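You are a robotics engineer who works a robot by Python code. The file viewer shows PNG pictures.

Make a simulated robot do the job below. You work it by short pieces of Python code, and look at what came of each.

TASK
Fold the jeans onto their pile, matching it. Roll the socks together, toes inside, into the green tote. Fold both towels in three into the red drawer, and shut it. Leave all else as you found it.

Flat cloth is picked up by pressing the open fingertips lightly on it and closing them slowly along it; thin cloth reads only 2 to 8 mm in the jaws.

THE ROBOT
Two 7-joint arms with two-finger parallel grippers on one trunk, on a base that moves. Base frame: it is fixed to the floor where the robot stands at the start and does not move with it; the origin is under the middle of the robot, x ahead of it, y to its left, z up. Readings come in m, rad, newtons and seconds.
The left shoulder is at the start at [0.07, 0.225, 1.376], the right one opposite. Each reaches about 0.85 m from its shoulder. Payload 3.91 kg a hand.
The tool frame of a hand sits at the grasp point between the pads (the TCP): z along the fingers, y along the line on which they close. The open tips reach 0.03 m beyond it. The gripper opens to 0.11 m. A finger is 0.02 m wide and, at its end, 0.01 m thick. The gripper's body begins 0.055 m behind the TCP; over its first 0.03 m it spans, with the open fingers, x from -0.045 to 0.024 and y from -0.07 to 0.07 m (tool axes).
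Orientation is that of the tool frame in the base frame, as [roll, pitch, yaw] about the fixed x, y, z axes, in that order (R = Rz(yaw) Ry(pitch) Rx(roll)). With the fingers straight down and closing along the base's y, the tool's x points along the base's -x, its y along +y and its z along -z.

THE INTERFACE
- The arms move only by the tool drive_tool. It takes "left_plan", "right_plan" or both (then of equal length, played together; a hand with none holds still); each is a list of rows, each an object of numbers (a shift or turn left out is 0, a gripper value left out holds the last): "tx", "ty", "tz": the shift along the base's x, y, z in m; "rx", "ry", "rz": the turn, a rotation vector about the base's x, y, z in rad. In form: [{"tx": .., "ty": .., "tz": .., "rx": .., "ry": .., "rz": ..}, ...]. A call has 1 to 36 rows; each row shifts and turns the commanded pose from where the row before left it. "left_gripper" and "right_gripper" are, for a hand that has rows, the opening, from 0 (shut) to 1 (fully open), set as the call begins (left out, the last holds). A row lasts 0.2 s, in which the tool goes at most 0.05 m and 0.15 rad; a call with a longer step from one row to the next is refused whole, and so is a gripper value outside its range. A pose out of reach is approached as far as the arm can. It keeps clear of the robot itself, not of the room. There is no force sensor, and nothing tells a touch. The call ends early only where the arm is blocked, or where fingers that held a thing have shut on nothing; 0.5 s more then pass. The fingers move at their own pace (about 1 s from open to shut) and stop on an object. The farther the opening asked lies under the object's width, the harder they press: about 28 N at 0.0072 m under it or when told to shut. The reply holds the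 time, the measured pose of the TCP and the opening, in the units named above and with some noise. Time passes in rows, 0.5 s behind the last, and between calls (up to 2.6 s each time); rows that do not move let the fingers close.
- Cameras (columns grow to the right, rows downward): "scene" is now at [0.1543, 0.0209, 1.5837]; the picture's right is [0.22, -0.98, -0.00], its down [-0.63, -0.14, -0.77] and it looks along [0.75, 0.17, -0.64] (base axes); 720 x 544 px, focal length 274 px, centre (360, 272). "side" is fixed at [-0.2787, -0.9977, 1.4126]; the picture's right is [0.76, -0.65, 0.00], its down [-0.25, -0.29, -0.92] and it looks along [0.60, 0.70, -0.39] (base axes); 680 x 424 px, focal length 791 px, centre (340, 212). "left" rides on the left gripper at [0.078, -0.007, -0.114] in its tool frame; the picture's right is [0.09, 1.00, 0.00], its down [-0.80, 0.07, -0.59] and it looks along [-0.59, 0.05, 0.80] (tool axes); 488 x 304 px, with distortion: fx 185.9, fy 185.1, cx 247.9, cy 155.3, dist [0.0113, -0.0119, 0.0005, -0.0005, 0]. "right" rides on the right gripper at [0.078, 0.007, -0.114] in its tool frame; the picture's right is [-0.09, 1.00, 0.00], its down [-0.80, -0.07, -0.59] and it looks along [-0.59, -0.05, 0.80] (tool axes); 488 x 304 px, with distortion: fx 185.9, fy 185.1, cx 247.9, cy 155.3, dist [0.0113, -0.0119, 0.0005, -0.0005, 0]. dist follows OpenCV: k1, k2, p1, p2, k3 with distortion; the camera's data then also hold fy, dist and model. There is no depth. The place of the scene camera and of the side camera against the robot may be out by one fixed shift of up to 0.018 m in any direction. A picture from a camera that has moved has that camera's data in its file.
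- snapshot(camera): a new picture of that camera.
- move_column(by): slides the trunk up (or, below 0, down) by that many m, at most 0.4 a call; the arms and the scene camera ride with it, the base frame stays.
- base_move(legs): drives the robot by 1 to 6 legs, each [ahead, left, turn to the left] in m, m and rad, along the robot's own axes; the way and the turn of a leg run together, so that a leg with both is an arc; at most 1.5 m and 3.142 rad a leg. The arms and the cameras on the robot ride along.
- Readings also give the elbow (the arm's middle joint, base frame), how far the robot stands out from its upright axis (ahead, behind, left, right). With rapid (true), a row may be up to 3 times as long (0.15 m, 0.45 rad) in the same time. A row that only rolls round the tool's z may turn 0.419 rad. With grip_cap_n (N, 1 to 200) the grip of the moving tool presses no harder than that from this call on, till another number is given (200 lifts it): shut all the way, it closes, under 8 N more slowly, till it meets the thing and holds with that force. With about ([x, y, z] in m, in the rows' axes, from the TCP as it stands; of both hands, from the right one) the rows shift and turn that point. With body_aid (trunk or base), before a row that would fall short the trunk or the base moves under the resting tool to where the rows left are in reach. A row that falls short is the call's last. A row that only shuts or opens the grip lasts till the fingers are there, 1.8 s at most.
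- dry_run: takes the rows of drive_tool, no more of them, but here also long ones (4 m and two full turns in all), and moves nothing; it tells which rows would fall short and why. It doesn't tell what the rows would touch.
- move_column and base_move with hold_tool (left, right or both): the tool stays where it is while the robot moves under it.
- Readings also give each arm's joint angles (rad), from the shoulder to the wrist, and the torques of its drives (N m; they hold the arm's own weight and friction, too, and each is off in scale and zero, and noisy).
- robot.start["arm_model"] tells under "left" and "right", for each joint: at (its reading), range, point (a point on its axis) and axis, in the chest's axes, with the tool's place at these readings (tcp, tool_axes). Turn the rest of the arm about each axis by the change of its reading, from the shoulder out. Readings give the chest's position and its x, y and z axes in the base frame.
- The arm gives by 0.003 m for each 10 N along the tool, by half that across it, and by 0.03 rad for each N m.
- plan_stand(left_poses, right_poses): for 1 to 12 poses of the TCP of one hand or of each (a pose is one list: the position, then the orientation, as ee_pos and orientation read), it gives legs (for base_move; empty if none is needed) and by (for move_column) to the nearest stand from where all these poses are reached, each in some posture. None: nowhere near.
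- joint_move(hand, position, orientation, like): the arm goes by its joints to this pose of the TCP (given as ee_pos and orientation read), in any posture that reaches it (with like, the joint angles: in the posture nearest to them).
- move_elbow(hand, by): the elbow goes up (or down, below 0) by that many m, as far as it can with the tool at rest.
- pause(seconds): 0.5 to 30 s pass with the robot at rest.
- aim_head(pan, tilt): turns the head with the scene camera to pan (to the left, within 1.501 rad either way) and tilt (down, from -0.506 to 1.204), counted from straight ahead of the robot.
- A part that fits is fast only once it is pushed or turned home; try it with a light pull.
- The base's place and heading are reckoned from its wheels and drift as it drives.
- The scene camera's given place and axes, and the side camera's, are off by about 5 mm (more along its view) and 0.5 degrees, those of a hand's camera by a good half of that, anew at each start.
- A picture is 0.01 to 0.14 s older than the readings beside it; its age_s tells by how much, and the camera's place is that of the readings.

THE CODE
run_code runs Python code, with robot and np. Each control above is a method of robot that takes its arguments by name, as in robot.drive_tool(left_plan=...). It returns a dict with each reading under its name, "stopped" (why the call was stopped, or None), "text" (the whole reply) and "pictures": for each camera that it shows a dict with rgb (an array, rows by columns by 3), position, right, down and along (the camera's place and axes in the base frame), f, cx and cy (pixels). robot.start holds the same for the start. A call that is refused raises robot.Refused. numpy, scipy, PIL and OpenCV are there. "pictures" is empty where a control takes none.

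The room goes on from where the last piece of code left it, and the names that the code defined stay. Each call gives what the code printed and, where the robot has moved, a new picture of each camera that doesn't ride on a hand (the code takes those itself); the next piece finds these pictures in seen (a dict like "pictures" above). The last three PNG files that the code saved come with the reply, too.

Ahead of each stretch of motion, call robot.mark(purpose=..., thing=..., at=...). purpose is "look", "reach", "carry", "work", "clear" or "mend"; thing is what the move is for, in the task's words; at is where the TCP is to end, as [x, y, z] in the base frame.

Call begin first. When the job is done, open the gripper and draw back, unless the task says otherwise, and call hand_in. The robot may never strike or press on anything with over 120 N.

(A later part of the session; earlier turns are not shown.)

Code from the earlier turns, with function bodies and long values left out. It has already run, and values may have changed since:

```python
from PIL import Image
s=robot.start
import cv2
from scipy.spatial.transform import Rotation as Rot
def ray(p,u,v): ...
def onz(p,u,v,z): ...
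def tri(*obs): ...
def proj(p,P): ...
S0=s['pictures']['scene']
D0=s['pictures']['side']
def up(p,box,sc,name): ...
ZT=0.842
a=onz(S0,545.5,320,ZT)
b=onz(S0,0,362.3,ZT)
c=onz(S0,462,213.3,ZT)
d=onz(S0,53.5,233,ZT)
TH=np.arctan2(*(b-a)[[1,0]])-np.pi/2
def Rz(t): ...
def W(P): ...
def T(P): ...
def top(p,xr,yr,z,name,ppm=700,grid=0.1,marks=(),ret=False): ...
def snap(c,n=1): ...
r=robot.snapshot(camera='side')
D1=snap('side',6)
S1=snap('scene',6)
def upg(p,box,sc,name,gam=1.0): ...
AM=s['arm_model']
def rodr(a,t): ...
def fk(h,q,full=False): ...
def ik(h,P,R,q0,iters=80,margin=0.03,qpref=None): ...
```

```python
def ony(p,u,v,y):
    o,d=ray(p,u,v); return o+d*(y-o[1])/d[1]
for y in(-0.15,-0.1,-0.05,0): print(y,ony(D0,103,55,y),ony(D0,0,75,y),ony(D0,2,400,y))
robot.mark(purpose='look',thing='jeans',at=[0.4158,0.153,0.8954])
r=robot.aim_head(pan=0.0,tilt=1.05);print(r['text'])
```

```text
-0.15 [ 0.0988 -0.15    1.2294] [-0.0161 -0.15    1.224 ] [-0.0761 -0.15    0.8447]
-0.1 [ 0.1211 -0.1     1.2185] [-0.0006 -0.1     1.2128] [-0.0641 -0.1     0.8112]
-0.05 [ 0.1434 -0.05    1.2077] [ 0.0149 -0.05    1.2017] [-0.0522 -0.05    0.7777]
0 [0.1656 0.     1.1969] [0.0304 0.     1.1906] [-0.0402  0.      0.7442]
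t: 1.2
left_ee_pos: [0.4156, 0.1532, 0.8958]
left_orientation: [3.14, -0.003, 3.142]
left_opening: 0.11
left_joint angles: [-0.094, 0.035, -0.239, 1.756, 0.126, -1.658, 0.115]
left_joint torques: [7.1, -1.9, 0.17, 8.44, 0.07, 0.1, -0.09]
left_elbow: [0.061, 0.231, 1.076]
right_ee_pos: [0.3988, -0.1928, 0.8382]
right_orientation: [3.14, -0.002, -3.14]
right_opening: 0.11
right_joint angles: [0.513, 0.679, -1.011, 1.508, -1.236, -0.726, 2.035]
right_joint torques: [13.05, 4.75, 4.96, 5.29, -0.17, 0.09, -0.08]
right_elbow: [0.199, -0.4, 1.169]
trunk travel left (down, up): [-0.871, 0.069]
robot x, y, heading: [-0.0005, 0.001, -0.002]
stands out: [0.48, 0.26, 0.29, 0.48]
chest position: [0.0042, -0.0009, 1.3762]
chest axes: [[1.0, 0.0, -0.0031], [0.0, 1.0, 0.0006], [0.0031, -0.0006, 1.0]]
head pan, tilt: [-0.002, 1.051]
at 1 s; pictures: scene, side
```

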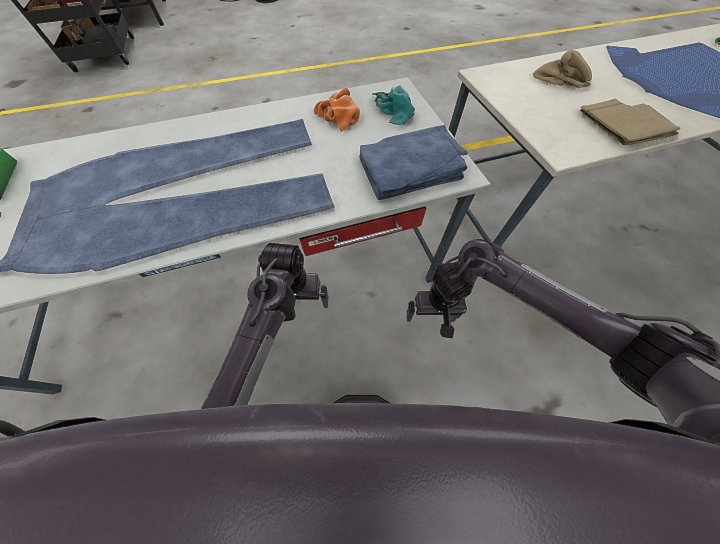

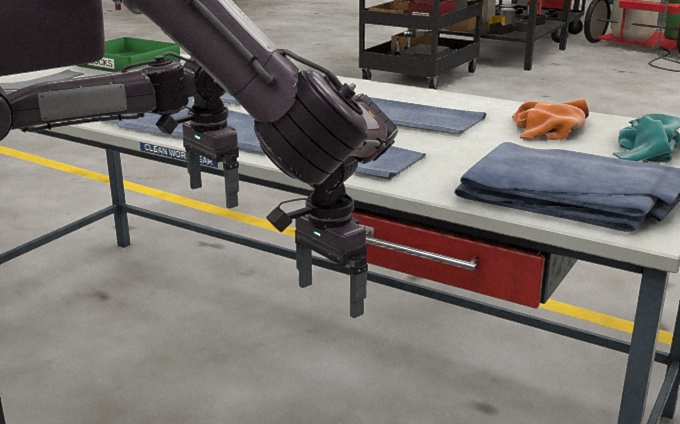

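```python
from scipy.spatial.transform import Slerp
from scipy.interpolate import PchipInterpolator
ST={'r':r}
HS=('left','right')
def Rw(o): return Rot.from_euler('xyz',o).as_matrix()
def meas(h,r=None):
    r=r or ST['r']; return T(r[h+'_ee_pos']), Rz(TH).T@Rw(r[h+'_orientation'])
CMD={h:meas(h) for h in HS}
def sync(*hs):
    for h in (hs or HS): CMD[h]=meas(h)
def RT(z,y):
    z=np.asarray(z,float);z=z/np.linalg.norm(z);y=np.asarray(y,float);y=y-z*(y@z);y/=np.linalg.norm(y)
    return np.stack([np.cross(y,z),y,z],1)
RD=RT([0,0,-1],[0,1,0])
def rv(v): return Rot.from_rotvec(np.radians(v)).as_matrix()
def ori(yaw=0,fwd=0,side=0):
    # fwd: fingers tilt toward the hand's ahead; side: fingers tilt toward the hand's left; then yaw about z
    return rv([0,0,yaw])@rv([0,-fwd,0])@rv([side,0,0])@RD
def basep(r=None):
    r=r or ST['r'];b=r['robot x, y, heading'];p=T([b[0],b[1],0]);return np.array([p[0],p[1],b[2]-TH])
def show(r=None):
    r=r or ST['r']
    print('t',r['t'],'stopped',r['stopped'],'base',basep(r),'chest z',r['chest position'][2])
    for h in HS:
        p,R=meas(h,r);c=CMD[h]
        print(' ',h,p,'err',(p-c[0])*1000,'aerr %.3f'%np.linalg.norm(Rot.from_matrix(R@c[1].T).as_rotvec()),'open',r[h+'_opening'],'z',R[:,2],'y',R[:,1])
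        print('     q',r[h+'_joint angles'],'tau',r[h+'_joint torques'],'elb',T(r[h+'_elbow']))
def curve(h,wps,start=None,N=200):
    # smooth curve through waypoints [(p,R),...]; returns function of u in 0..len(wps)
    st=start or CMD[h];Ps=[np.array(st[0],float)];Rs=[st[1]]
    for w in wps:
        Ps.append(np.array(w[0],float) if w[0] is not None else Ps[-1]);Rs.append(w[1] if w[1] is not None else Rs[-1])
    return np.array(Ps),Rot.from_matrix(np.array(Rs))
def plan(L=None,R=None,v=0.045,w=0.13,smooth=True,ease=True,nmin=1):
    D={h:curve(h,x) for h,x in(('left',L),('right',R)) if x is not None}
    K=len(next(iter(D.values()))[0])
    seg=np.zeros(K-1)
    for h,(P,Rs) in D.items():
        assert len(P)==K
        seg=np.maximum(seg,np.linalg.norm(np.diff(P,axis=0),axis=1)/v)
        seg=np.maximum(seg,(Rs[1:]*Rs[:-1].inv()).magnitude()/w)
    seg=np.maximum(seg,1e-3);u=np.r_[0,np.cumsum(seg)]
    uu=np.linspace(0,u[-1],600);F={}
    ds=np.zeros(599)
    for h,(P,Rs) in D.items():
        f=PchipInterpolator(u,P) if (smooth and K>2) else (lambda x,P=P:np.stack([np.interp(x,u,P[:,i]) for i in range(3)],-1))
        sl=Slerp(u,Rs);F[h]=(f,sl);pp=f(uu);rr=sl(np.clip(uu,0,u[-1]))
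        ds=np.maximum(ds,np.maximum(np.linalg.norm(np.diff(pp,axis=0),axis=1)/v,(rr[1:]*rr[:-1].inv()).magnitude()/w))
    sarc=np.r_[0,np.cumsum(ds+1e-9)];n=max(nmin,int(np.ceil(sarc[-1])))
    wts=np.ones(n)
    if ease and n>=3: wts=np.r_[0.5,np.ones(n-1),0.5] if n<6 else np.r_[0.4,0.8,np.ones(n-2),0.7,0.3]
    sk=np.r_[0,np.cumsum(wts)]/wts.sum()*sarc[-1];uk=np.clip(np.interp(sk,sarc,uu),0,u[-1])
    return {h:list(zip(f(uk),sl(uk).as_matrix())) for h,(f,sl) in F.items()}
def rows(seq):
    out=[]
    for (p0,R0),(p1,R1) in zip(seq[:-1],seq[1:]):
        d=W(p1-p0);w=W(Rot.from_matrix(R1@R0.T).as_rotvec())
        out.append(dict(zip(('tx','ty','tz','rx','ry','rz'),[float(x) for x in np.r_[d,w]])))
    return out
def dry(pl):
    kw={h+'_plan':rows(sq)[:36] for h,sq in pl.items()}
    r=robot.dry_run(**kw);print('DRY',len(next(iter(pl.values())))-1,'rows:',r['text']);return r
def run(pl,lg=None,rg=None,quiet=False,**kw):
    RW={h:rows(sq) for h,sq in pl.items()};n=len(next(iter(RW.values())))
    nch=int(np.ceil(n/36));cuts=np.linspace(0,n,nch+1).round().astype(int)
    for a,b in zip(cuts[:-1],cuts[1:]):
        k={h+'_plan':x[a:b] for h,x in RW.items()}
        if lg is not None:k['left_gripper']=float(np.clip(lg/0.11,0,1))
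        if rg is not None:k['right_gripper']=float(np.clip(rg/0.11,0,1))
        r=robot.drive_tool(**k,**kw);ST['r']=r
        for h in pl:CMD[h]=pl[h][b]
        if r['stopped']:
            print('STOPPED',r['stopped']);print(r['text']);show();sync(*pl.keys());return r
    if not quiet:show()
    return r
def go(L=None,R=None,lg=None,rg=None,v=0.045,w=0.13,smooth=True,ease=True,nmin=1,**kw):
    return run(plan(L,R,v,w,smooth,ease,nmin),lg,rg,**kw)
def grip(lg=None,rg=None,n=1,**kw):
    pl={h:[CMD[h]]*(n+1) for h,g in(('left',lg),('right',rg)) if g is not None}
    return run(pl,lg,rg,**kw)
def drive(x,y,th=0.,via=(),**kw):
    b=basep();legs=[]
    for (xx,yy,tt) in list(via)+[(x,y,th)]:
        d=Rz(-b[2])@np.array([xx-b[0],yy-b[1],0]);t=tt-b[2]
        d=Rz(-t/2)@d*((t/2)/np.sin(t/2) if abs(t)>1e-4 else 1)
        legs.append([float(d[0]),float(d[1]),float(t)]);b=np.array([xx,yy,tt])
    r=robot.base_move(legs=legs,**kw);ST['r']=r;sync();show();return r
def column(by,**kw):
    r=robot.move_column(by=float(by),**kw);ST['r']=r;sync();show();return r
def mark(purpose,thing,at): robot.mark(purpose=purpose,thing=thing,at=[float(x) for x in W(at)])
def reach(h,P,R,base,cz,seeds=12):
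    Rb=Rz(base[2]);Pc=Rb.T@(np.array(P)-np.array([base[0],base[1],0]))-np.array([0.004,0,cz]);Rc=Rb.T@R
    rg=np.array(AM[h]['range']);rs=np.random.RandomState(0);best=None
    for i in range(seeds):
        q0=ST['r'][h+'_joint angles'] if i==0 else rg[:,0]+(rg[:,1]-rg[:,0])*(0.15+0.7*rs.rand(7))
        q,e=ik(h,Pc,Rc,q0)
        if best is None or e<best[1]-1e-3:best=(q,e)
        if e<1e-3:break
    return best
for bx in(0.58,0.62,0.66):
  for cz in(1.2,1.27):
    for f in(0,15,25):
        a=reach('left',[1.22,0.85,0.872],ori(0,f),(bx,0.3,0),cz,3);b=reach('right',[1.29,-0.135,0.872],ori(0,f),(bx,0.3,0),cz,3)
        print(bx,cz,f,'%.3f %.3f'%(a[1],b[1]),a[0].round(2),b[0].round(2))
```

```text
0.58 1.2 0 0.008 0.026 [ 1.25  0.5   0.15  0.12  0.   -1.4  -0.52] [ 1.34  0.32  0.07  0.06 -0.   -1.34 -0.32]
0.58 1.2 15 0.000 0.000 [ 0.88  0.39  0.48  0.74 -0.08 -1.45 -0.54] [ 1.31  0.42 -0.19  0.06 -0.73 -1.    0.37]
0.58 1.2 25 0.000 0.000 [ 0.77  0.3   0.65  0.93 -0.1  -1.38 -0.61] [ 1.22  0.6  -0.87  0.46 -1.05 -0.41  1.09]
0.58 1.27 0 0.047 0.040 [ 1.04  0.46  0.25  0.29 -0.01 -1.35 -0.5 ] [ 1.04  0.28  0.16  0.36 -0.01 -1.38 -0.31]
0.58 1.27 15 0.000 0.002 [ 0.9   0.42  0.47  0.49 -0.08 -1.24 -0.55] [ 1.15  0.31  0.24  0.12  0.   -1.05 -0.39]
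0.58 1.27 25 0.000 0.000 [ 0.75  0.33  0.66  0.74 -0.13 -1.19 -0.6 ] [ 1.21  0.43 -0.68  0.07 -0.82 -0.42  0.72]
0.62 1.2 0 0.000 0.000 [ 0.91  0.46  0.34  0.67 -0.09 -1.66 -0.47] [ 1.12  0.35  0.15  0.38 -0.39 -1.53  0.01]
0.62 1.2 15 0.000 0.000 [ 0.72  0.33  0.58  1.01 -0.08 -1.57 -0.58] [ 1.27  0.6  -0.9   0.43 -1.25 -0.47  1.17]
0.62 1.2 25 0.000 0.000 [ 0.66  0.23  0.74  1.15 -0.11 -1.48 -0.66] [ 1.05  0.79 -0.81  0.86 -1.12 -0.44  1.29]
0.62 1.27 0 0.000 0.007 [ 0.96  0.47  0.3   0.39 -0.07 -1.42 -0.49] [ 1.16  0.31  0.13  0.12  0.   -1.3  -0.34]
0.62 1.27 15 0.000 0.000 [ 0.69  0.34  0.59  0.85 -0.1  -1.39 -0.57] [ 1.25  0.44 -0.85  0.07 -1.03 -0.42  0.9 ]
0.62 1.27 25 0.000 0.000 [ 0.62  0.24  0.76  1.   -0.16 -1.3  -0.64] [ 0.99  0.72 -0.88  0.73 -0.95 -0.36  1.19]
0.66 1.2 0 0.000 0.000 [ 0.72  0.41  0.45  0.97 -0.09 -1.78 -0.52] [ 1.51  0.37 -2.38  0.27 -1.23  0.77  1.63]
0.66 1.2 15 0.000 0.000 [ 0.6   0.28  0.66  1.21 -0.08 -1.65 -0.63] [ 1.09  0.78 -0.82  0.83 -1.34 -0.48  1.37]
0.66 1.2 25 0.000 0.000 [ 0.58  0.17  0.82  1.33 -0.11 -1.55 -0.72] [ 0.92  0.92 -0.76  1.12 -1.15 -0.43  1.42]
0.66 1.27 0 0.000 0.000 [ 0.69  0.41  0.45  0.8  -0.09 -1.59 -0.51] [ 1.2   0.44 -0.23  0.06 -0.93 -1.1   0.54]
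0.66 1.27 15 0.000 0.000 [ 0.56  0.27  0.69  1.08 -0.11 -1.48 -0.62] [ 1.02  0.73 -0.88  0.72 -1.16 -0.42  1.27]
0.66 1.27 25 0.000 0.000 [ 0.53  0.17  0.85  1.19 -0.18 -1.38 -0.69] [ 0.84  0.87 -0.83  1.02 -0.97 -0.38  1.33]
at 1 s; pictures: none, as the robot has not moved
```

```python
Rq=Rz(-TH)
pl=plan(L=[(T([0.42,0.45,1.10]),Rq@ori(0,30))],R=[(T([0.42,-0.45,1.10]),Rq@ori(0,30))])
d=dry(pl)
```

```text
DRY 11 rows: left hand would fall short: row 4, 5, 6, 7, 8, 9, 10, 11 (row 4: the arm would meet the robot's body; short by 0.01 m and 0.017 rad; another posture of the arm reaches the last pose; with body_aid the robot looks for a place from which the rows are in reach)
at 1 s; pictures: scene, side
```

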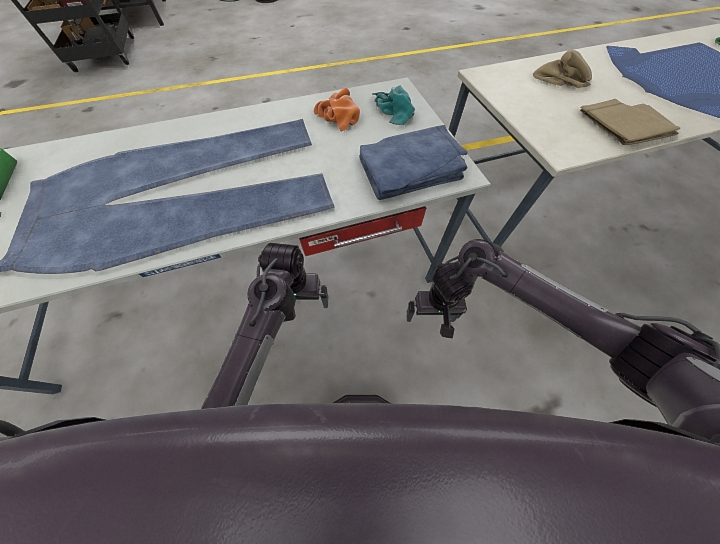

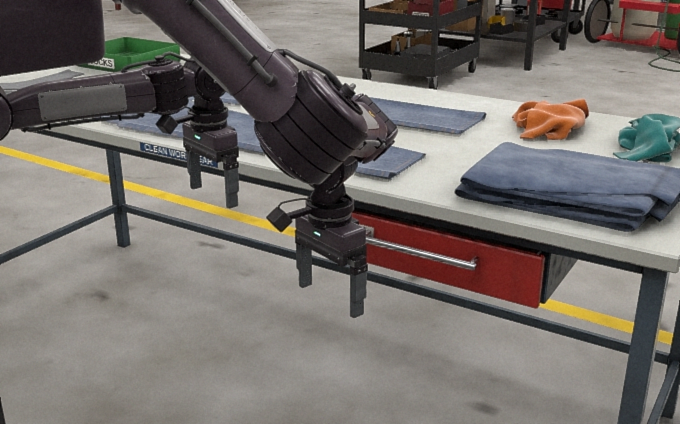

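```python
def sim(pl,r=None,every=3):
    r=r or ST['r'];b=basep(r);cz=r['chest position'][2];Rb=Rz(b[2])
    for h,sq in pl.items():
        q=np.array(r[h+'_joint angles'])
        for i,(P,R) in enumerate(sq):
            Pc=Rb.T@(np.array(P)-np.array([b[0],b[1],0]))-np.array([0.004,0,cz])
            q,e=ik(h,Pc,Rb.T@R,q)
            if i%every==0 or i==len(sq)-1: print(h,i,P.round(3),q.round(2),'e %.3f'%e,'elb',fk(h,q,True)[2][3].round(2))
sim(pl)
for L in ([(T([0.50,0.45,1.08]),Rq@ori(0,30))],[(T([0.48,0.2,1.05]),Rq@ori(0,15)),(T([0.46,0.45,1.10]),Rq@ori(0,30))],[(T([0.45,0.42,1.08]),Rq@ori(-20,30))],[(T([0.45,0.42,1.08]),Rq@ori(20,30))]):
    dry(plan(L=L))
```

```text
left 0 [0.443 0.019 0.896] [-0.08  0.03 -0.24  1.74  0.13 -1.66  0.12] e 0.000 elb [ 0.06  0.23 -0.3 ]
left 3 [0.465 0.086 0.945] [-0.18  0.02 -0.03  1.96  0.09 -1.66 -0.04] e 0.000 elb [ 0.03  0.23 -0.3 ]
left 6 [0.496 0.178 1.011] [-0.14 -0.16  0.35  2.13  0.03 -1.67 -0.41] e 0.000 elb [ 0.04  0.18 -0.3 ]
left 9 [0.527 0.27  1.078] [ 0.18 -0.27  0.77  2.16  0.03 -1.77 -0.83] e 0.000 elb [ 0.13  0.16 -0.28]
left 11 [0.537 0.3   1.1  ] [ 0.31 -0.25  0.89  2.14  0.04 -1.81 -0.96] e 0.000 elb [ 0.17  0.17 -0.28]
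right 0 [ 0.321 -0.305  0.838] [ 0.52  0.67 -1.01  1.49 -1.23 -0.72  2.02] e 0.000 elb [ 0.2  -0.4  -0.21]
right 3 [ 0.307 -0.366  0.901] [ 0.47  0.94 -0.92  1.77 -1.21 -0.66  2.03] e 0.000 elb [ 0.16 -0.46 -0.16]
right 6 [ 0.288 -0.448  0.986] [ 0.39  1.34 -0.77  2.01 -1.04 -0.48  1.98] e 0.000 elb [ 0.11 -0.51 -0.07]
right 9 [ 0.269 -0.53   1.072] [ 0.35  1.81 -0.77  2.11 -0.68 -0.18  1.93] e 0.000 elb [ 0.06 -0.52  0.06]
right 11 [ 0.262 -0.557  1.1  ] [ 0.39  1.94 -0.83  2.11 -0.56 -0.09  1.92] e 0.000 elb [ 0.04 -0.51  0.09]
DRY 10 rows: every row is in reach
DRY 12 rows: left hand would fall short: row 3, 4, 5, 6, 7, 8, 9, 10, 11, 12 (row 3: the arm would meet the robot's body; short by 0.011 m and 0.017 rad; another posture of the arm reaches the last pose; with body_aid the robot looks for a place from which the rows are in reach)
DRY 10 rows: left hand would fall short: row 5 (row 5: the arm would meet the robot's body; short by 0.015 m and 0.035 rad; another posture of the arm reaches the last pose; with body_aid the robot looks for a place from which the rows are in reach)
DRY 10 rows: every row is in reach
at 1 s; pictures: scene, side
```

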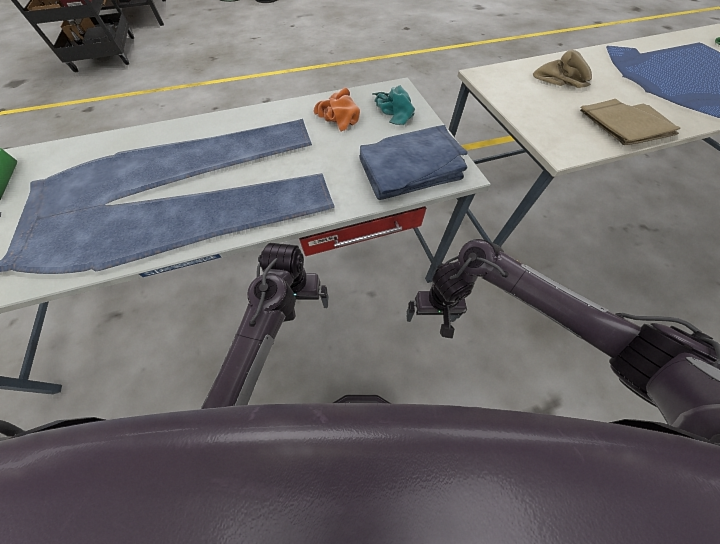

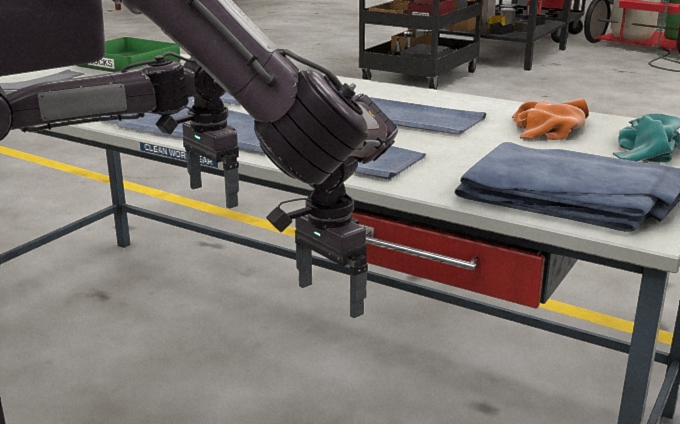

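```python
def tochest(P,R,base=None,cz=None):
    base=basep() if base is None else base;cz=cz or ST['r']['chest position'][2];Rb=Rz(base[2])
    return Rb.T@(np.array(P,float)-np.array([base[0],base[1],0]))-np.array([0.004,0,cz]),Rb.T@R
def postures(h,P,R,base=None,cz=None,n=40,pr=True):
    Pc,Rc=tochest(P,R,base,cz);rg=np.array(AM[h]['range']);rs=np.random.RandomState(1);out=[]
    for i in range(n):
        q0=np.array([rs.uniform(-0.8,1.5),rs.uniform(-0.1,1.8),rs.uniform(-1.5,1),rs.uniform(0.5,2.2),rs.uniform(-1.3,0.5),rs.uniform(-1.8,1),rs.uniform(-2.5,2.5)])
        q,e=ik(h,Pc,Rc,q0,50)
        if e<1e-3:
            m=np.minimum(q-rg[:,0],rg[:,1]-q).min();out.append((q,m,fk(h,q,True)[2][3]))
    out.sort(key=lambda x:x[2][2])
    if pr:
        last=None
        for q,m,e in out:
            if last is None or np.abs(q-last).max()>0.3: print(q.round(2),'m %.2f'%m,e.round(2));last=q
    return out
_=postures('left',T([0.45,0.45,1.08]),Rq@ori(0,30))
print()
_=postures('left',[0.86,0.85,0.89],ori(0,30),(0.62,0.3,0),1.27)
```

```text
[ 0.19  0.02  0.53  1.97  0.96 -1.79 -1.45] m 0.22 [ 0.14  0.24 -0.29]
[ 0.34 -0.25  0.89  2.03 -0.07 -1.72 -0.85] m 0.15 [ 0.18  0.17 -0.27]
[ 0.47 -0.3   1.1   2.01 -0.57 -1.74 -0.56] m 0.10 [ 0.21  0.15 -0.25]
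[ 0.73 -0.31  1.4   1.94 -1.23 -1.85 -0.19] m 0.09 [ 0.26  0.15 -0.21]
[-0.18  0.88  0.5   1.9  -1.43 -0.58  1.46] m 0.03 [ 0.05  0.46 -0.18]
[-0.52  1.21  0.52  1.95 -1.12 -0.37  1.61] m 0.34 [ 0.03  0.51 -0.09]
[-1.08  1.4   0.91  1.98 -0.92 -0.25  1.72] m 0.07 [ 0.04  0.52 -0.03]
[ 1.31  1.7  -1.58  1.99 -0.81 -0.2   1.78] m 0.52 [0.05 0.53 0.  ]
[ 0.97  1.71 -1.27  1.99 -0.77 -0.19  1.8 ] m 0.52 [0.05 0.53 0.02]
[ 0.52  1.75 -0.88  2.   -0.69 -0.16  1.85] m 0.51 [0.06 0.52 0.04]
[ 0.19  1.82 -0.62  2.01 -0.59 -0.13  1.9 ] m 0.50 [0.07 0.52 0.07]
[-0.13  2.01 -0.46  2.02 -0.39 -0.08  2.02] m 0.49 [0.1  0.5  0.12]
[-0.52  2.48 -0.5   2.03  0.14 -0.05  2.34] m 0.09 [0.19 0.42 0.19]

[ 0.15 -0.03  1.24  1.91  1.1  -1.95 -2.29] m 0.05 [ 0.12  0.23 -0.3 ]
[ 0.31 -0.12  1.42  1.96  0.69 -1.88 -2.09] m 0.13 [ 0.16  0.21 -0.28]
[-0.65  0.38  1.17  1.85 -1.44 -0.42  0.71] m 0.03 [-0.09  0.35 -0.22]
[ 0.77 -0.05  1.99  1.95 -0.72 -1.88 -1.3 ] m 0.13 [ 0.27  0.23 -0.22]
[-0.74  0.42  1.13  1.87 -1.36 -0.36  0.74] m 0.11 [-0.11  0.36 -0.2 ]
[ 0.92  0.09  2.17  1.9  -1.18 -1.98 -1.07] m 0.03 [ 0.3   0.27 -0.19]
[-0.83  0.46  1.1   1.88 -1.27 -0.3   0.77] m 0.19 [-0.12  0.37 -0.18]
[ 1.28  2.22 -2.05  1.98 -0.35  0.07  1.24] m 0.34 [-0.1   0.48  0.04]
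[ 0.92  2.13 -1.91  1.99 -0.11  0.1   1.38] m 0.43 [-0.05  0.49  0.08]
[-1.    2.29 -1.05  1.92  1.02 -0.15  1.99] m 0.15 [0.23 0.46 0.09]
[ 0.58  2.09 -1.75  1.99  0.09  0.1   1.49] m 0.48 [-0.01  0.5   0.11]
[-0.82  2.23 -1.09  1.94  0.9  -0.09  1.93] m 0.33 [0.2  0.47 0.11]
[ 0.46  2.08 -1.69  1.99  0.16  0.1   1.53] m 0.49 [0.01 0.5  0.11]
[-0.67  2.18 -1.13  1.95  0.8  -0.05  1.88] m 0.38 [0.17 0.48 0.12]
[ 0.25  2.07 -1.58  1.98  0.27  0.08  1.59] m 0.49 [0.03 0.5  0.12]
[-0.53  2.15 -1.19  1.96  0.71 -0.01  1.83] m 0.42 [0.15 0.49 0.12]
[ 0.16  2.07 -1.53  1.98  0.32  0.08  1.62] m 0.49 [0.05 0.5  0.13]
[-0.44  2.13 -1.23  1.96  0.66  0.    1.8 ] m 0.43 [0.13 0.49 0.13]
[-0.06  2.08 -1.41  1.98  0.44  0.06  1.68] m 0.48 [0.08 0.5  0.13]
at 1 s; pictures: none, as the robot has not moved
```

```python
def jmove(h,P,R,like=None):
    o=Rot.from_matrix(Rz(TH)@R).as_euler('xyz')
    kw=dict(hand=h,position=[float(x) for x in W(P)],orientation=[float(x) for x in o])
    if like is not None:kw['like']=[float(x) for x in like]
    r=robot.joint_move(**kw);ST['r']=r;sync(h);show();return r
mark('reach','jeans',T([0.45,0.45,1.08]))
jmove('left',T([0.45,0.45,1.08]),Rq@ori(0,30),[0.6,1.7,-0.95,2.0,-0.7,-0.17,1.83])
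mark('reach','jeans',T([0.45,-0.45,1.08]))
go(R=[(T([0.45,-0.45,1.08]),Rq@ori(0,30))])
mark('reach','jeans',[1.03,0.75,1.08])
drive(0.58,0.30,0.)
```

```text
t 5.2 stopped None base [-0.0002  0.0011 -0.3126] chest z 1.3759
  left [0.5673 0.2919 1.0787] err [0. 0. 0.] aerr 0.000 open 0.11 z [ 0.4757 -0.155  -0.8658] y [ 0.3093  0.951  -0.0004]
     q [0.592, 1.752, -0.941, 2.005, -0.691, -0.157, 1.833] tau [6.94, 11.04, 8.23, -0.36, 0.94, 0.02, -0.04] elb [0.216  0.4799 1.414 ]
  right [ 0.3214 -0.3045  0.8383] err [0.6219 0.9557 0.1   ] aerr 0.002 open 0.11 z [-0.003   0.0005 -1.    ] y [ 0.3041  0.9526 -0.0004]
     q [0.513, 0.679, -1.009, 1.508, -1.236, -0.726, 2.033] tau [13.54, 5.43, 5.03, 5.73, -0.19, 0.16, -0.08] elb [ 0.0672 -0.4417  1.169 ]
t 8.3 stopped None base [-0.0002  0.0011 -0.3126] chest z 1.376
  left [0.5671 0.2906 1.0791] err [-0.1117 -1.3295  0.4   ] aerr 0.000 open 0.11 z [ 0.4757 -0.155  -0.8658] y [ 0.3093  0.951  -0.0004]
     q [0.592, 1.749, -0.939, 2.004, -0.693, -0.155, 1.833] tau [6.49, 11.09, 7.8, -0.55, 1.0, -0.01, -0.09] elb [0.216  0.4799 1.413 ]
  right [ 0.2896 -0.5655  1.0807] err [-1.3024  0.5231  0.7   ] aerr 0.005 open 0.11 z [ 0.477  -0.1539 -0.8653] y [ 0.302   0.9533 -0.0031]
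     q [0.363, 1.801, -0.759, 2.019, -0.63, -0.138, 1.869] tau [8.66, 13.7, 6.93, 0.77, 0.85, 0.0, -0.07] elb [-0.098  -0.5147  1.433 ]
t 12.7 stopped None base [ 0.5807  0.2992 -0.0056] chest z 1.376
  left [1.0309 0.7485 1.0788] err [0. 0. 0.] aerr 0.000 open 0.11 z [ 0.5003 -0.0021 -0.8658] y [0.0048 1.     0.0004]
     q [0.592, 1.749, -0.939, 2.004, -0.693, -0.155, 1.833] tau [6.7, 11.19, 7.69, -0.47, 1.07, 0.06, 0.02] elb [0.6388 0.8221 1.413 ]
  right [ 1.0269 -0.1513  1.0804] err [0. 0. 0.] aerr 0.000 open 0.11 z [ 0.5004 -0.0016 -0.8658] y [-0.0022  1.     -0.0031]
     q [0.361, 1.799, -0.759, 2.018, -0.63, -0.138, 1.869] tau [8.3, 13.86, 6.97, 0.69, 0.92, -0.02, -0.05] elb [ 0.6419 -0.2218  1.432 ]
at 13 s; pictures: scene, side
```

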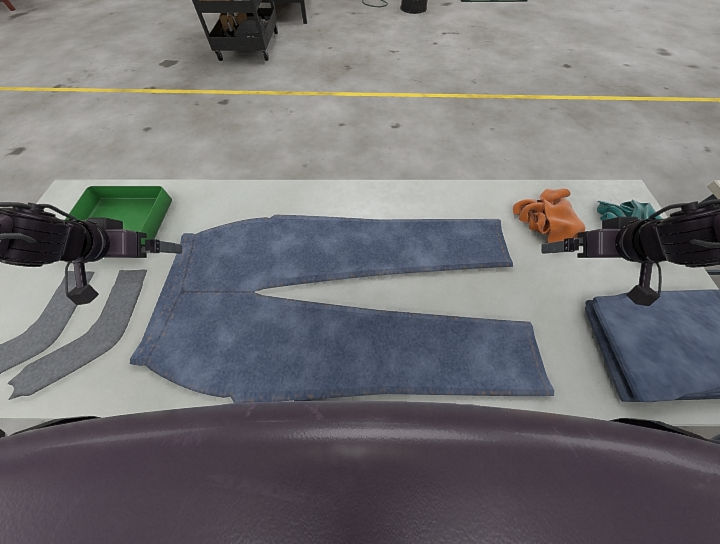

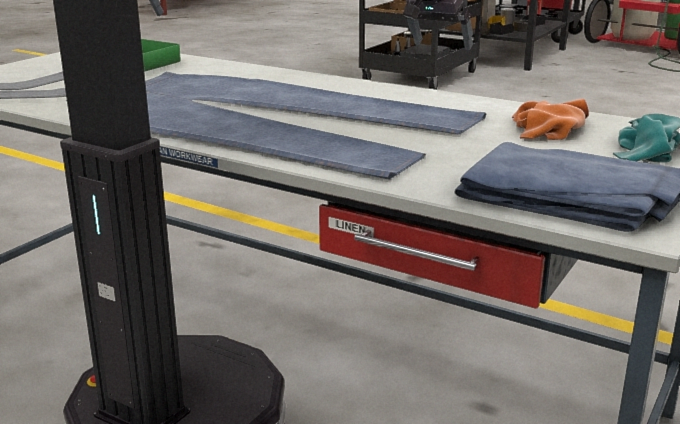

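```python
S2=snap('scene',4);L2=snap('left',4);R2=snap('right',4);D2=snap('side',3)
top(S2,(0.65,1.55),(-0.75,1.45),0.85,'a.png',ppm=720)
def two(a,b,name,sc=2,rot=True):
    ims=[]
    for p in(a,b):
        im=p['rgb'][::-1,::-1] if rot else p['rgb']
        ims.append(cv2.resize(np.ascontiguousarray(im),None,fx=sc,fy=sc,interpolation=cv2.INTER_CUBIC))
    Image.fromarray(np.vstack(ims)).save(name)
upg(L2,(0,0,488,304),3,'b.png');upg(R2,(0,0,488,304),3,'c.png')
print(S2['position'],T(S2['position']))
for u,v in[(160,142),(178,350),(62,142),(122,156)]:
    o,d=ray(D2,u,v);o=T(o);d=T(d)
    print([ (o+d*(y-o[1])/d[1]).round(3) for y in(0.22,0.3,0.38)])
```

```text
[0.5846 0.5018 1.5512] [0.71   0.2991 1.5512]
[array([0.519, 0.22 , 0.932]), array([0.599, 0.3  , 0.897]), array([0.679, 0.38 , 0.861])]
[array([0.515, 0.22 , 0.452]), array([0.595, 0.3  , 0.381]), array([0.675, 0.38 , 0.311])]
[array([0.287, 0.22 , 0.996]), array([0.35 , 0.3  , 0.965]), array([0.413, 0.38 , 0.934])]
[array([0.417, 0.22 , 0.932]), array([0.49 , 0.3  , 0.897]), array([0.563, 0.38 , 0.862])]
at 13 s; pictures: a.png, b.png, c.png
```

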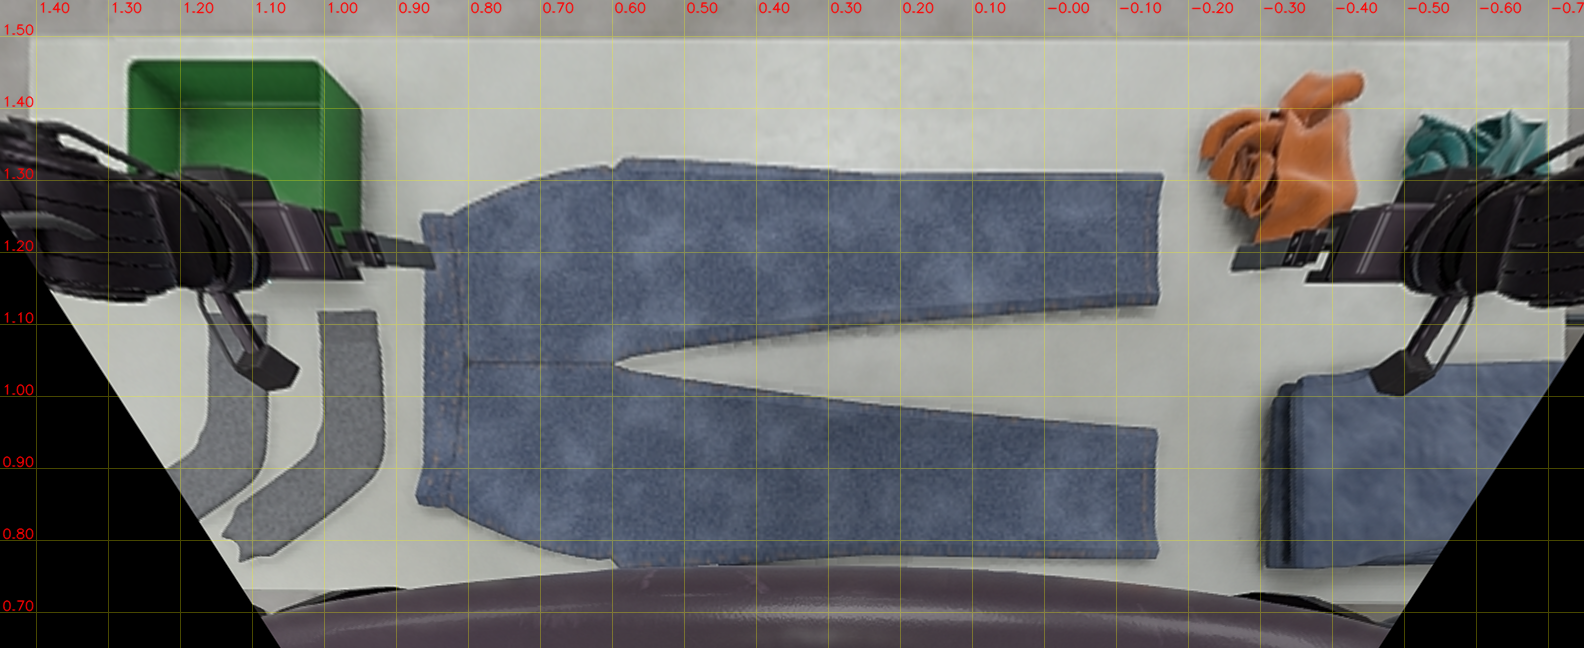

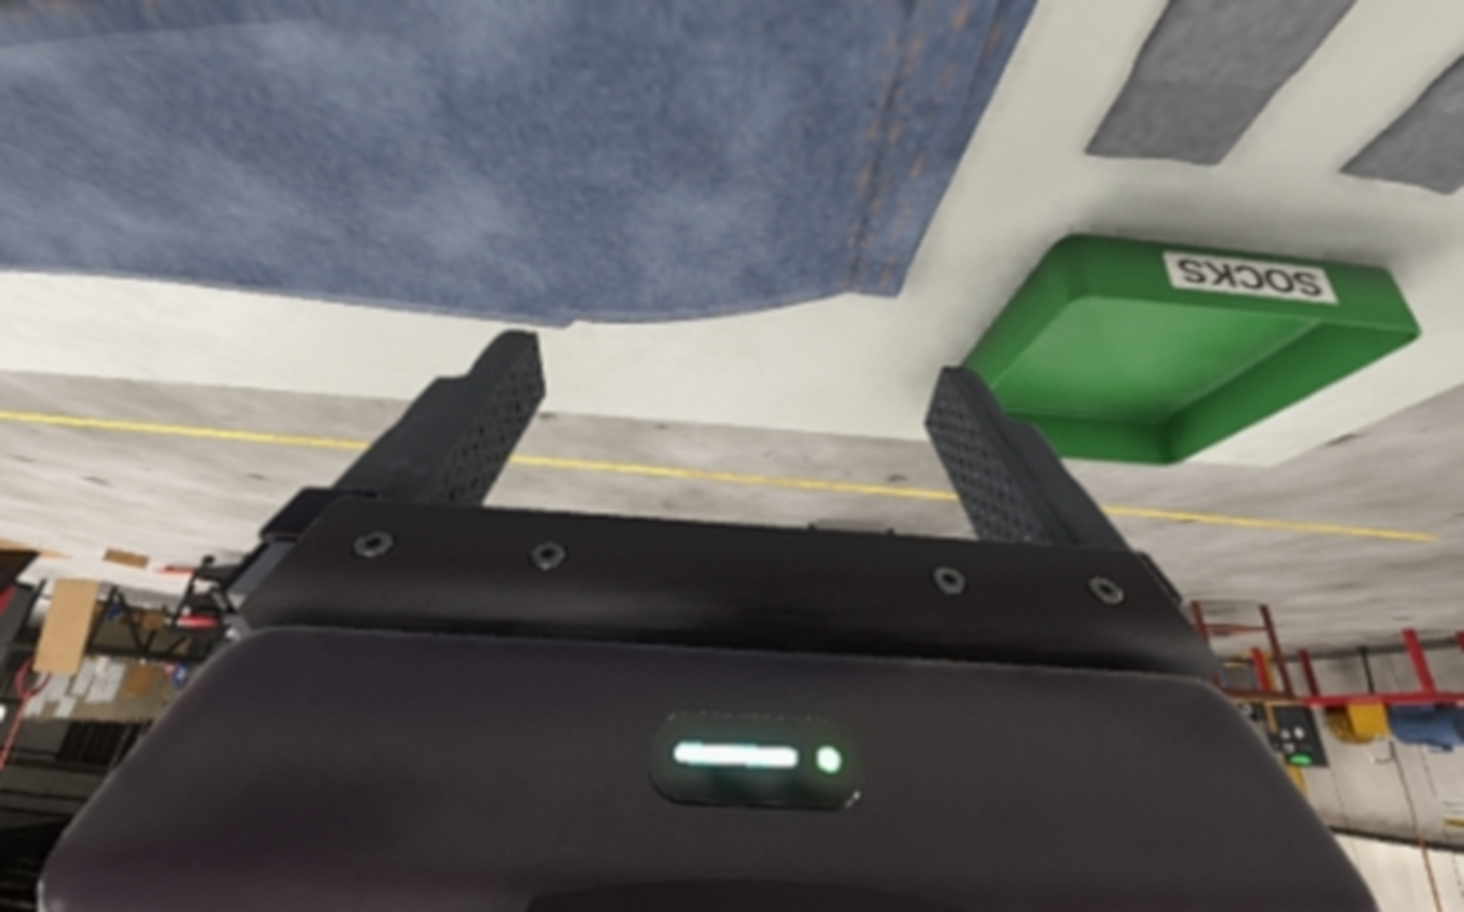

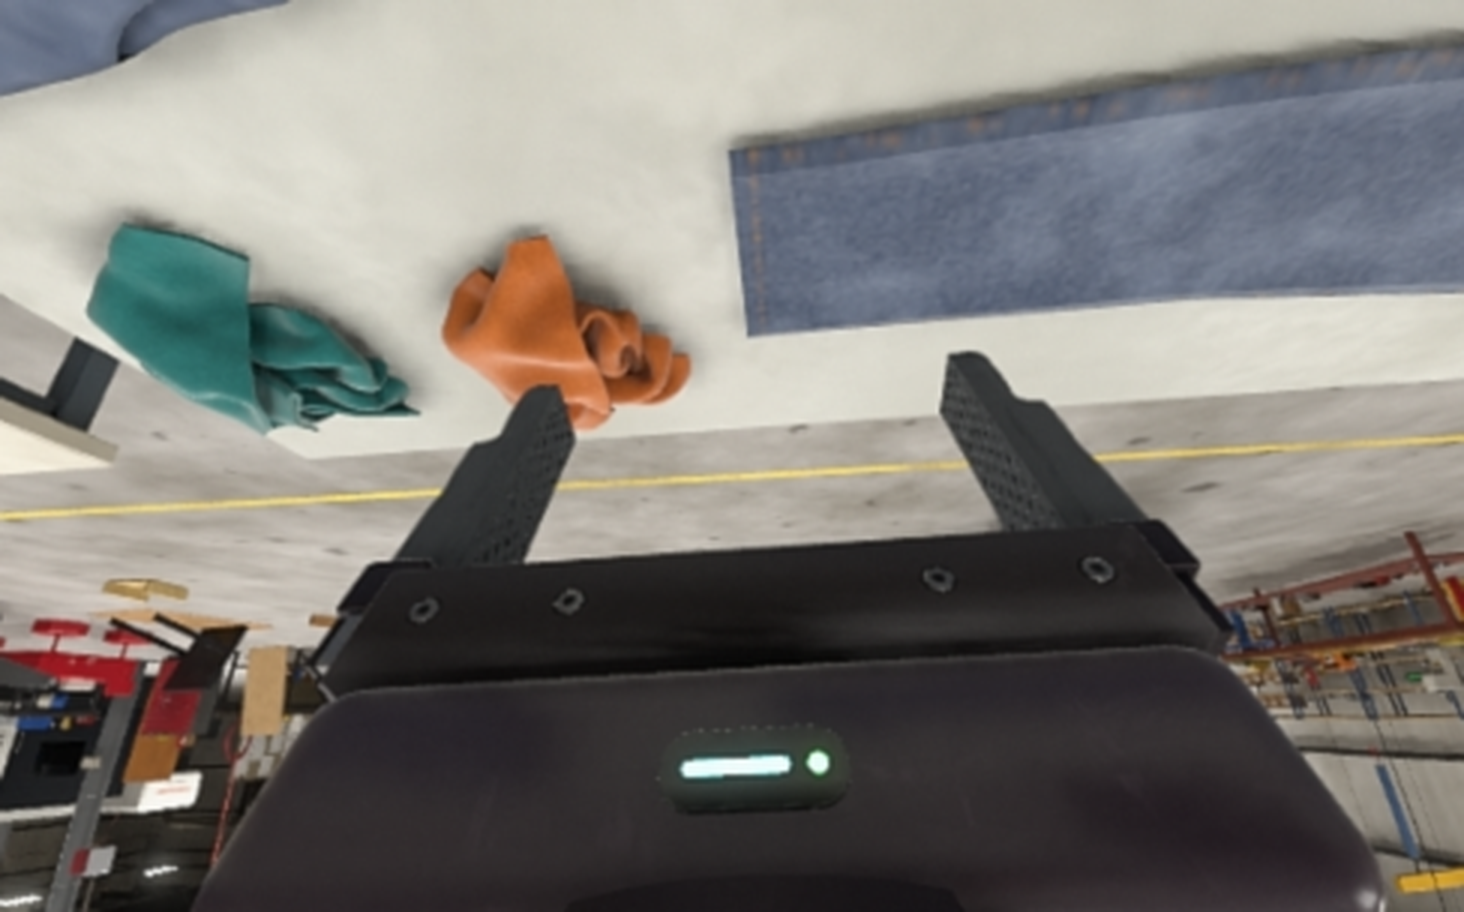

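```python
def ann(p,box,sc,pts=(),gam=1.0,step=10):
    a=(255*(p['rgb']/255.)**gam).astype(np.uint8)
    im=np.array(Image.fromarray(a).crop(box).resize((int((box[2]-box[0])*sc),int((box[3]-box[1])*sc)),Image.BICUBIC))
    for u in range(int(np.ceil(box[0]/step)*step),box[2],step):
        x=int((u-box[0])*sc);cv2.line(im,(x,0),(x,6),(255,0,0),1);cv2.putText(im,str(u),(x+1,16),0,0.35,(255,0,0),1)
    for v in range(int(np.ceil(box[1]/step)*step),box[3],step):
        y=int((v-box[1])*sc);cv2.line(im,(0,y),(6,y),(255,0,0),1);cv2.putText(im,str(v),(7,y+4),0,0.35,(255,0,0),1)
    for P in pts:
        u,v=proj(p,W(P))
        if u>-1000:cv2.circle(im,(int((u-box[0])*sc),int((v-box[1])*sc)),3,(255,0,255),1)
    return im
def save(name,*rowsims):
    rs=[]
    for row in rowsims:
        if not isinstance(row,(list,tuple)):row=[row]
        H=max(i.shape[0] for i in row);rs.append(np.hstack([np.pad(i,((0,H-i.shape[0]),(0,4),(0,0))) for i in row]))
    Wd=max(i.shape[1] for i in rs);Image.fromarray(np.vstack([np.pad(i,((0,4),(0,Wd-i.shape[1]),(0,0))) for i in rs])).save(name)
def tips(h,r=None):
    r=r or ST['r'];p,R=meas(h,r);g=r[h+'_opening']/2
    return [p+R@np.array([x,y,0.03]) for x in(-0.01,0.01) for y in(-g,g)]
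save('a.png',ann(L2,(140,90,360,170),6,tips('left')),ann(R2,(140,90,360,170),6,tips('right')))
save('b.png',[ann(S2,(80,220,200,300),6),ann(S2,(470,170,590,280),6)],[ann(S2,(30,170,190,220),5),ann(S2,(600,170,680,220),5)])
def triT(*obs):
    x,e=tri(*obs);return T(x),e
print('sock1 r',*triT((L2,362.3,50.7),(S2,146,270)))
print('sock1 l',*triT((L2,406.3,54.7),(S2,118.7,270)))
print('waist far',*triT((L2,299.3,98.7),(S2,181.5,234)))
print('tab far l',*triT((L2,423,155),(S2,53,179.5)))
print('hem far',*triT((R2,249.3,112.3),(S2,500,220),(D2,485.5,113)))
print('hem far in',*triT((R2,243,50.3),(S2,513,266),(D2,461,133.5)))
print('tab far r',*triT((R2,101,152.7),(S2,643,180)))
```

```text
sock1 r [1.133  0.9581 0.8146] [0.0041, 0.0041]
sock1 l [1.1526 1.0737 0.7829] [0.004, 0.004]
waist far [1.2633 0.8822 0.8252] [0.005, 0.005]
tab far l [1.5553 1.4954 0.7995] [0.0009, 0.0009]
hem far [ 1.2927 -0.1581  0.8581] [0.006, 0.0036, 0.0026]
hem far in [ 1.127  -0.1597  0.8482] [0.0049, 0.0015, 0.0042]
tab far r [ 1.5205 -0.7625  0.8201] [0.009, 0.009]
at 13 s; pictures: a.png, b.png
```

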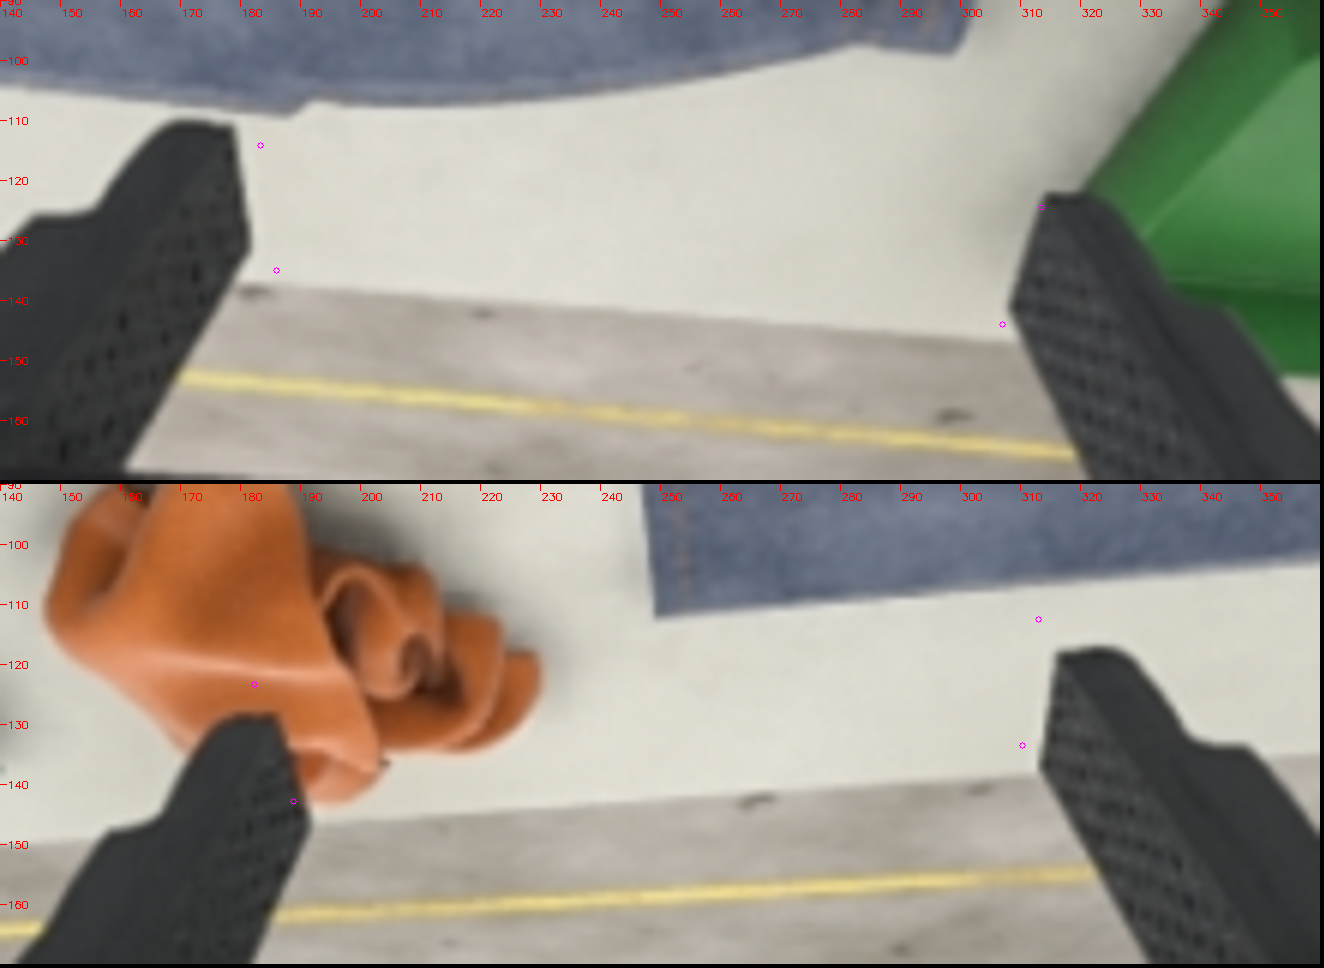

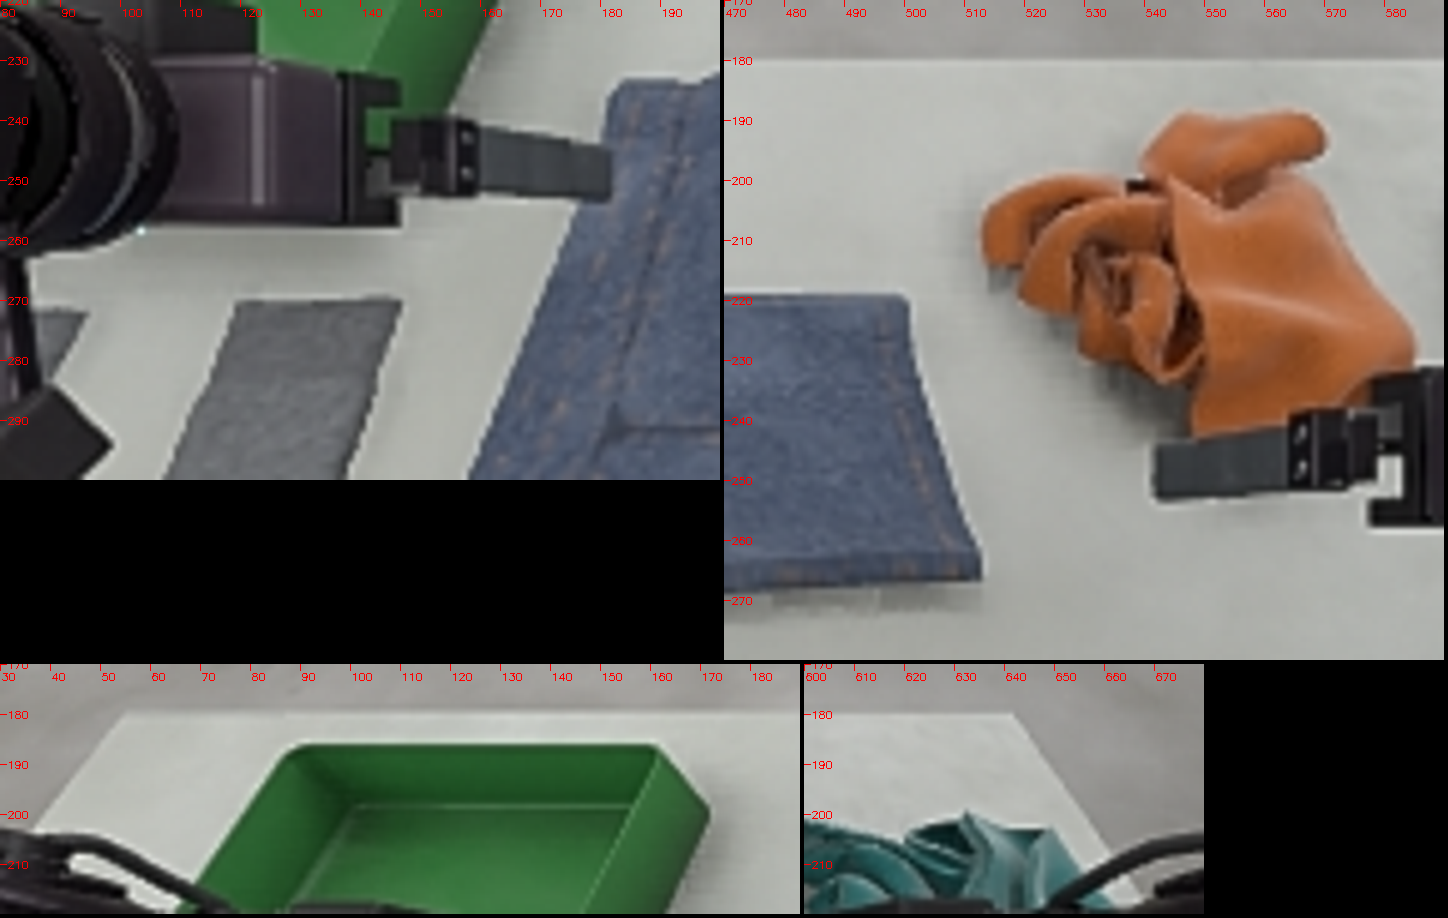

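```python
r2=ST['r']
tp=tips('left',s)+tips('right',s)
save('a.png',[ann(D1,(175,160,255,220),8,tp),ann(D1,(285,265,385,325),8,tp)],[ann(S0,(335,395,375,440),8,tp),ann(S0,(435,435,525,520),6,tp)])
save('b.png',[ann(D2,(120,55,260,115),6),ann(D2,(380,100,500,190),6)],[ann(S2,(120,205,300,300),5),ann(S2,(510,310,570,405),5),ann(S2,(120,340,160,380),5)])
save('c.png',[ann(L2,(340,30,488,165),6),ann(R2,(80,130,130,165),6),ann(R2,(225,35,275,120),6)])
```

```text
at 13 s; pictures: a.png, b.png, c.png
```

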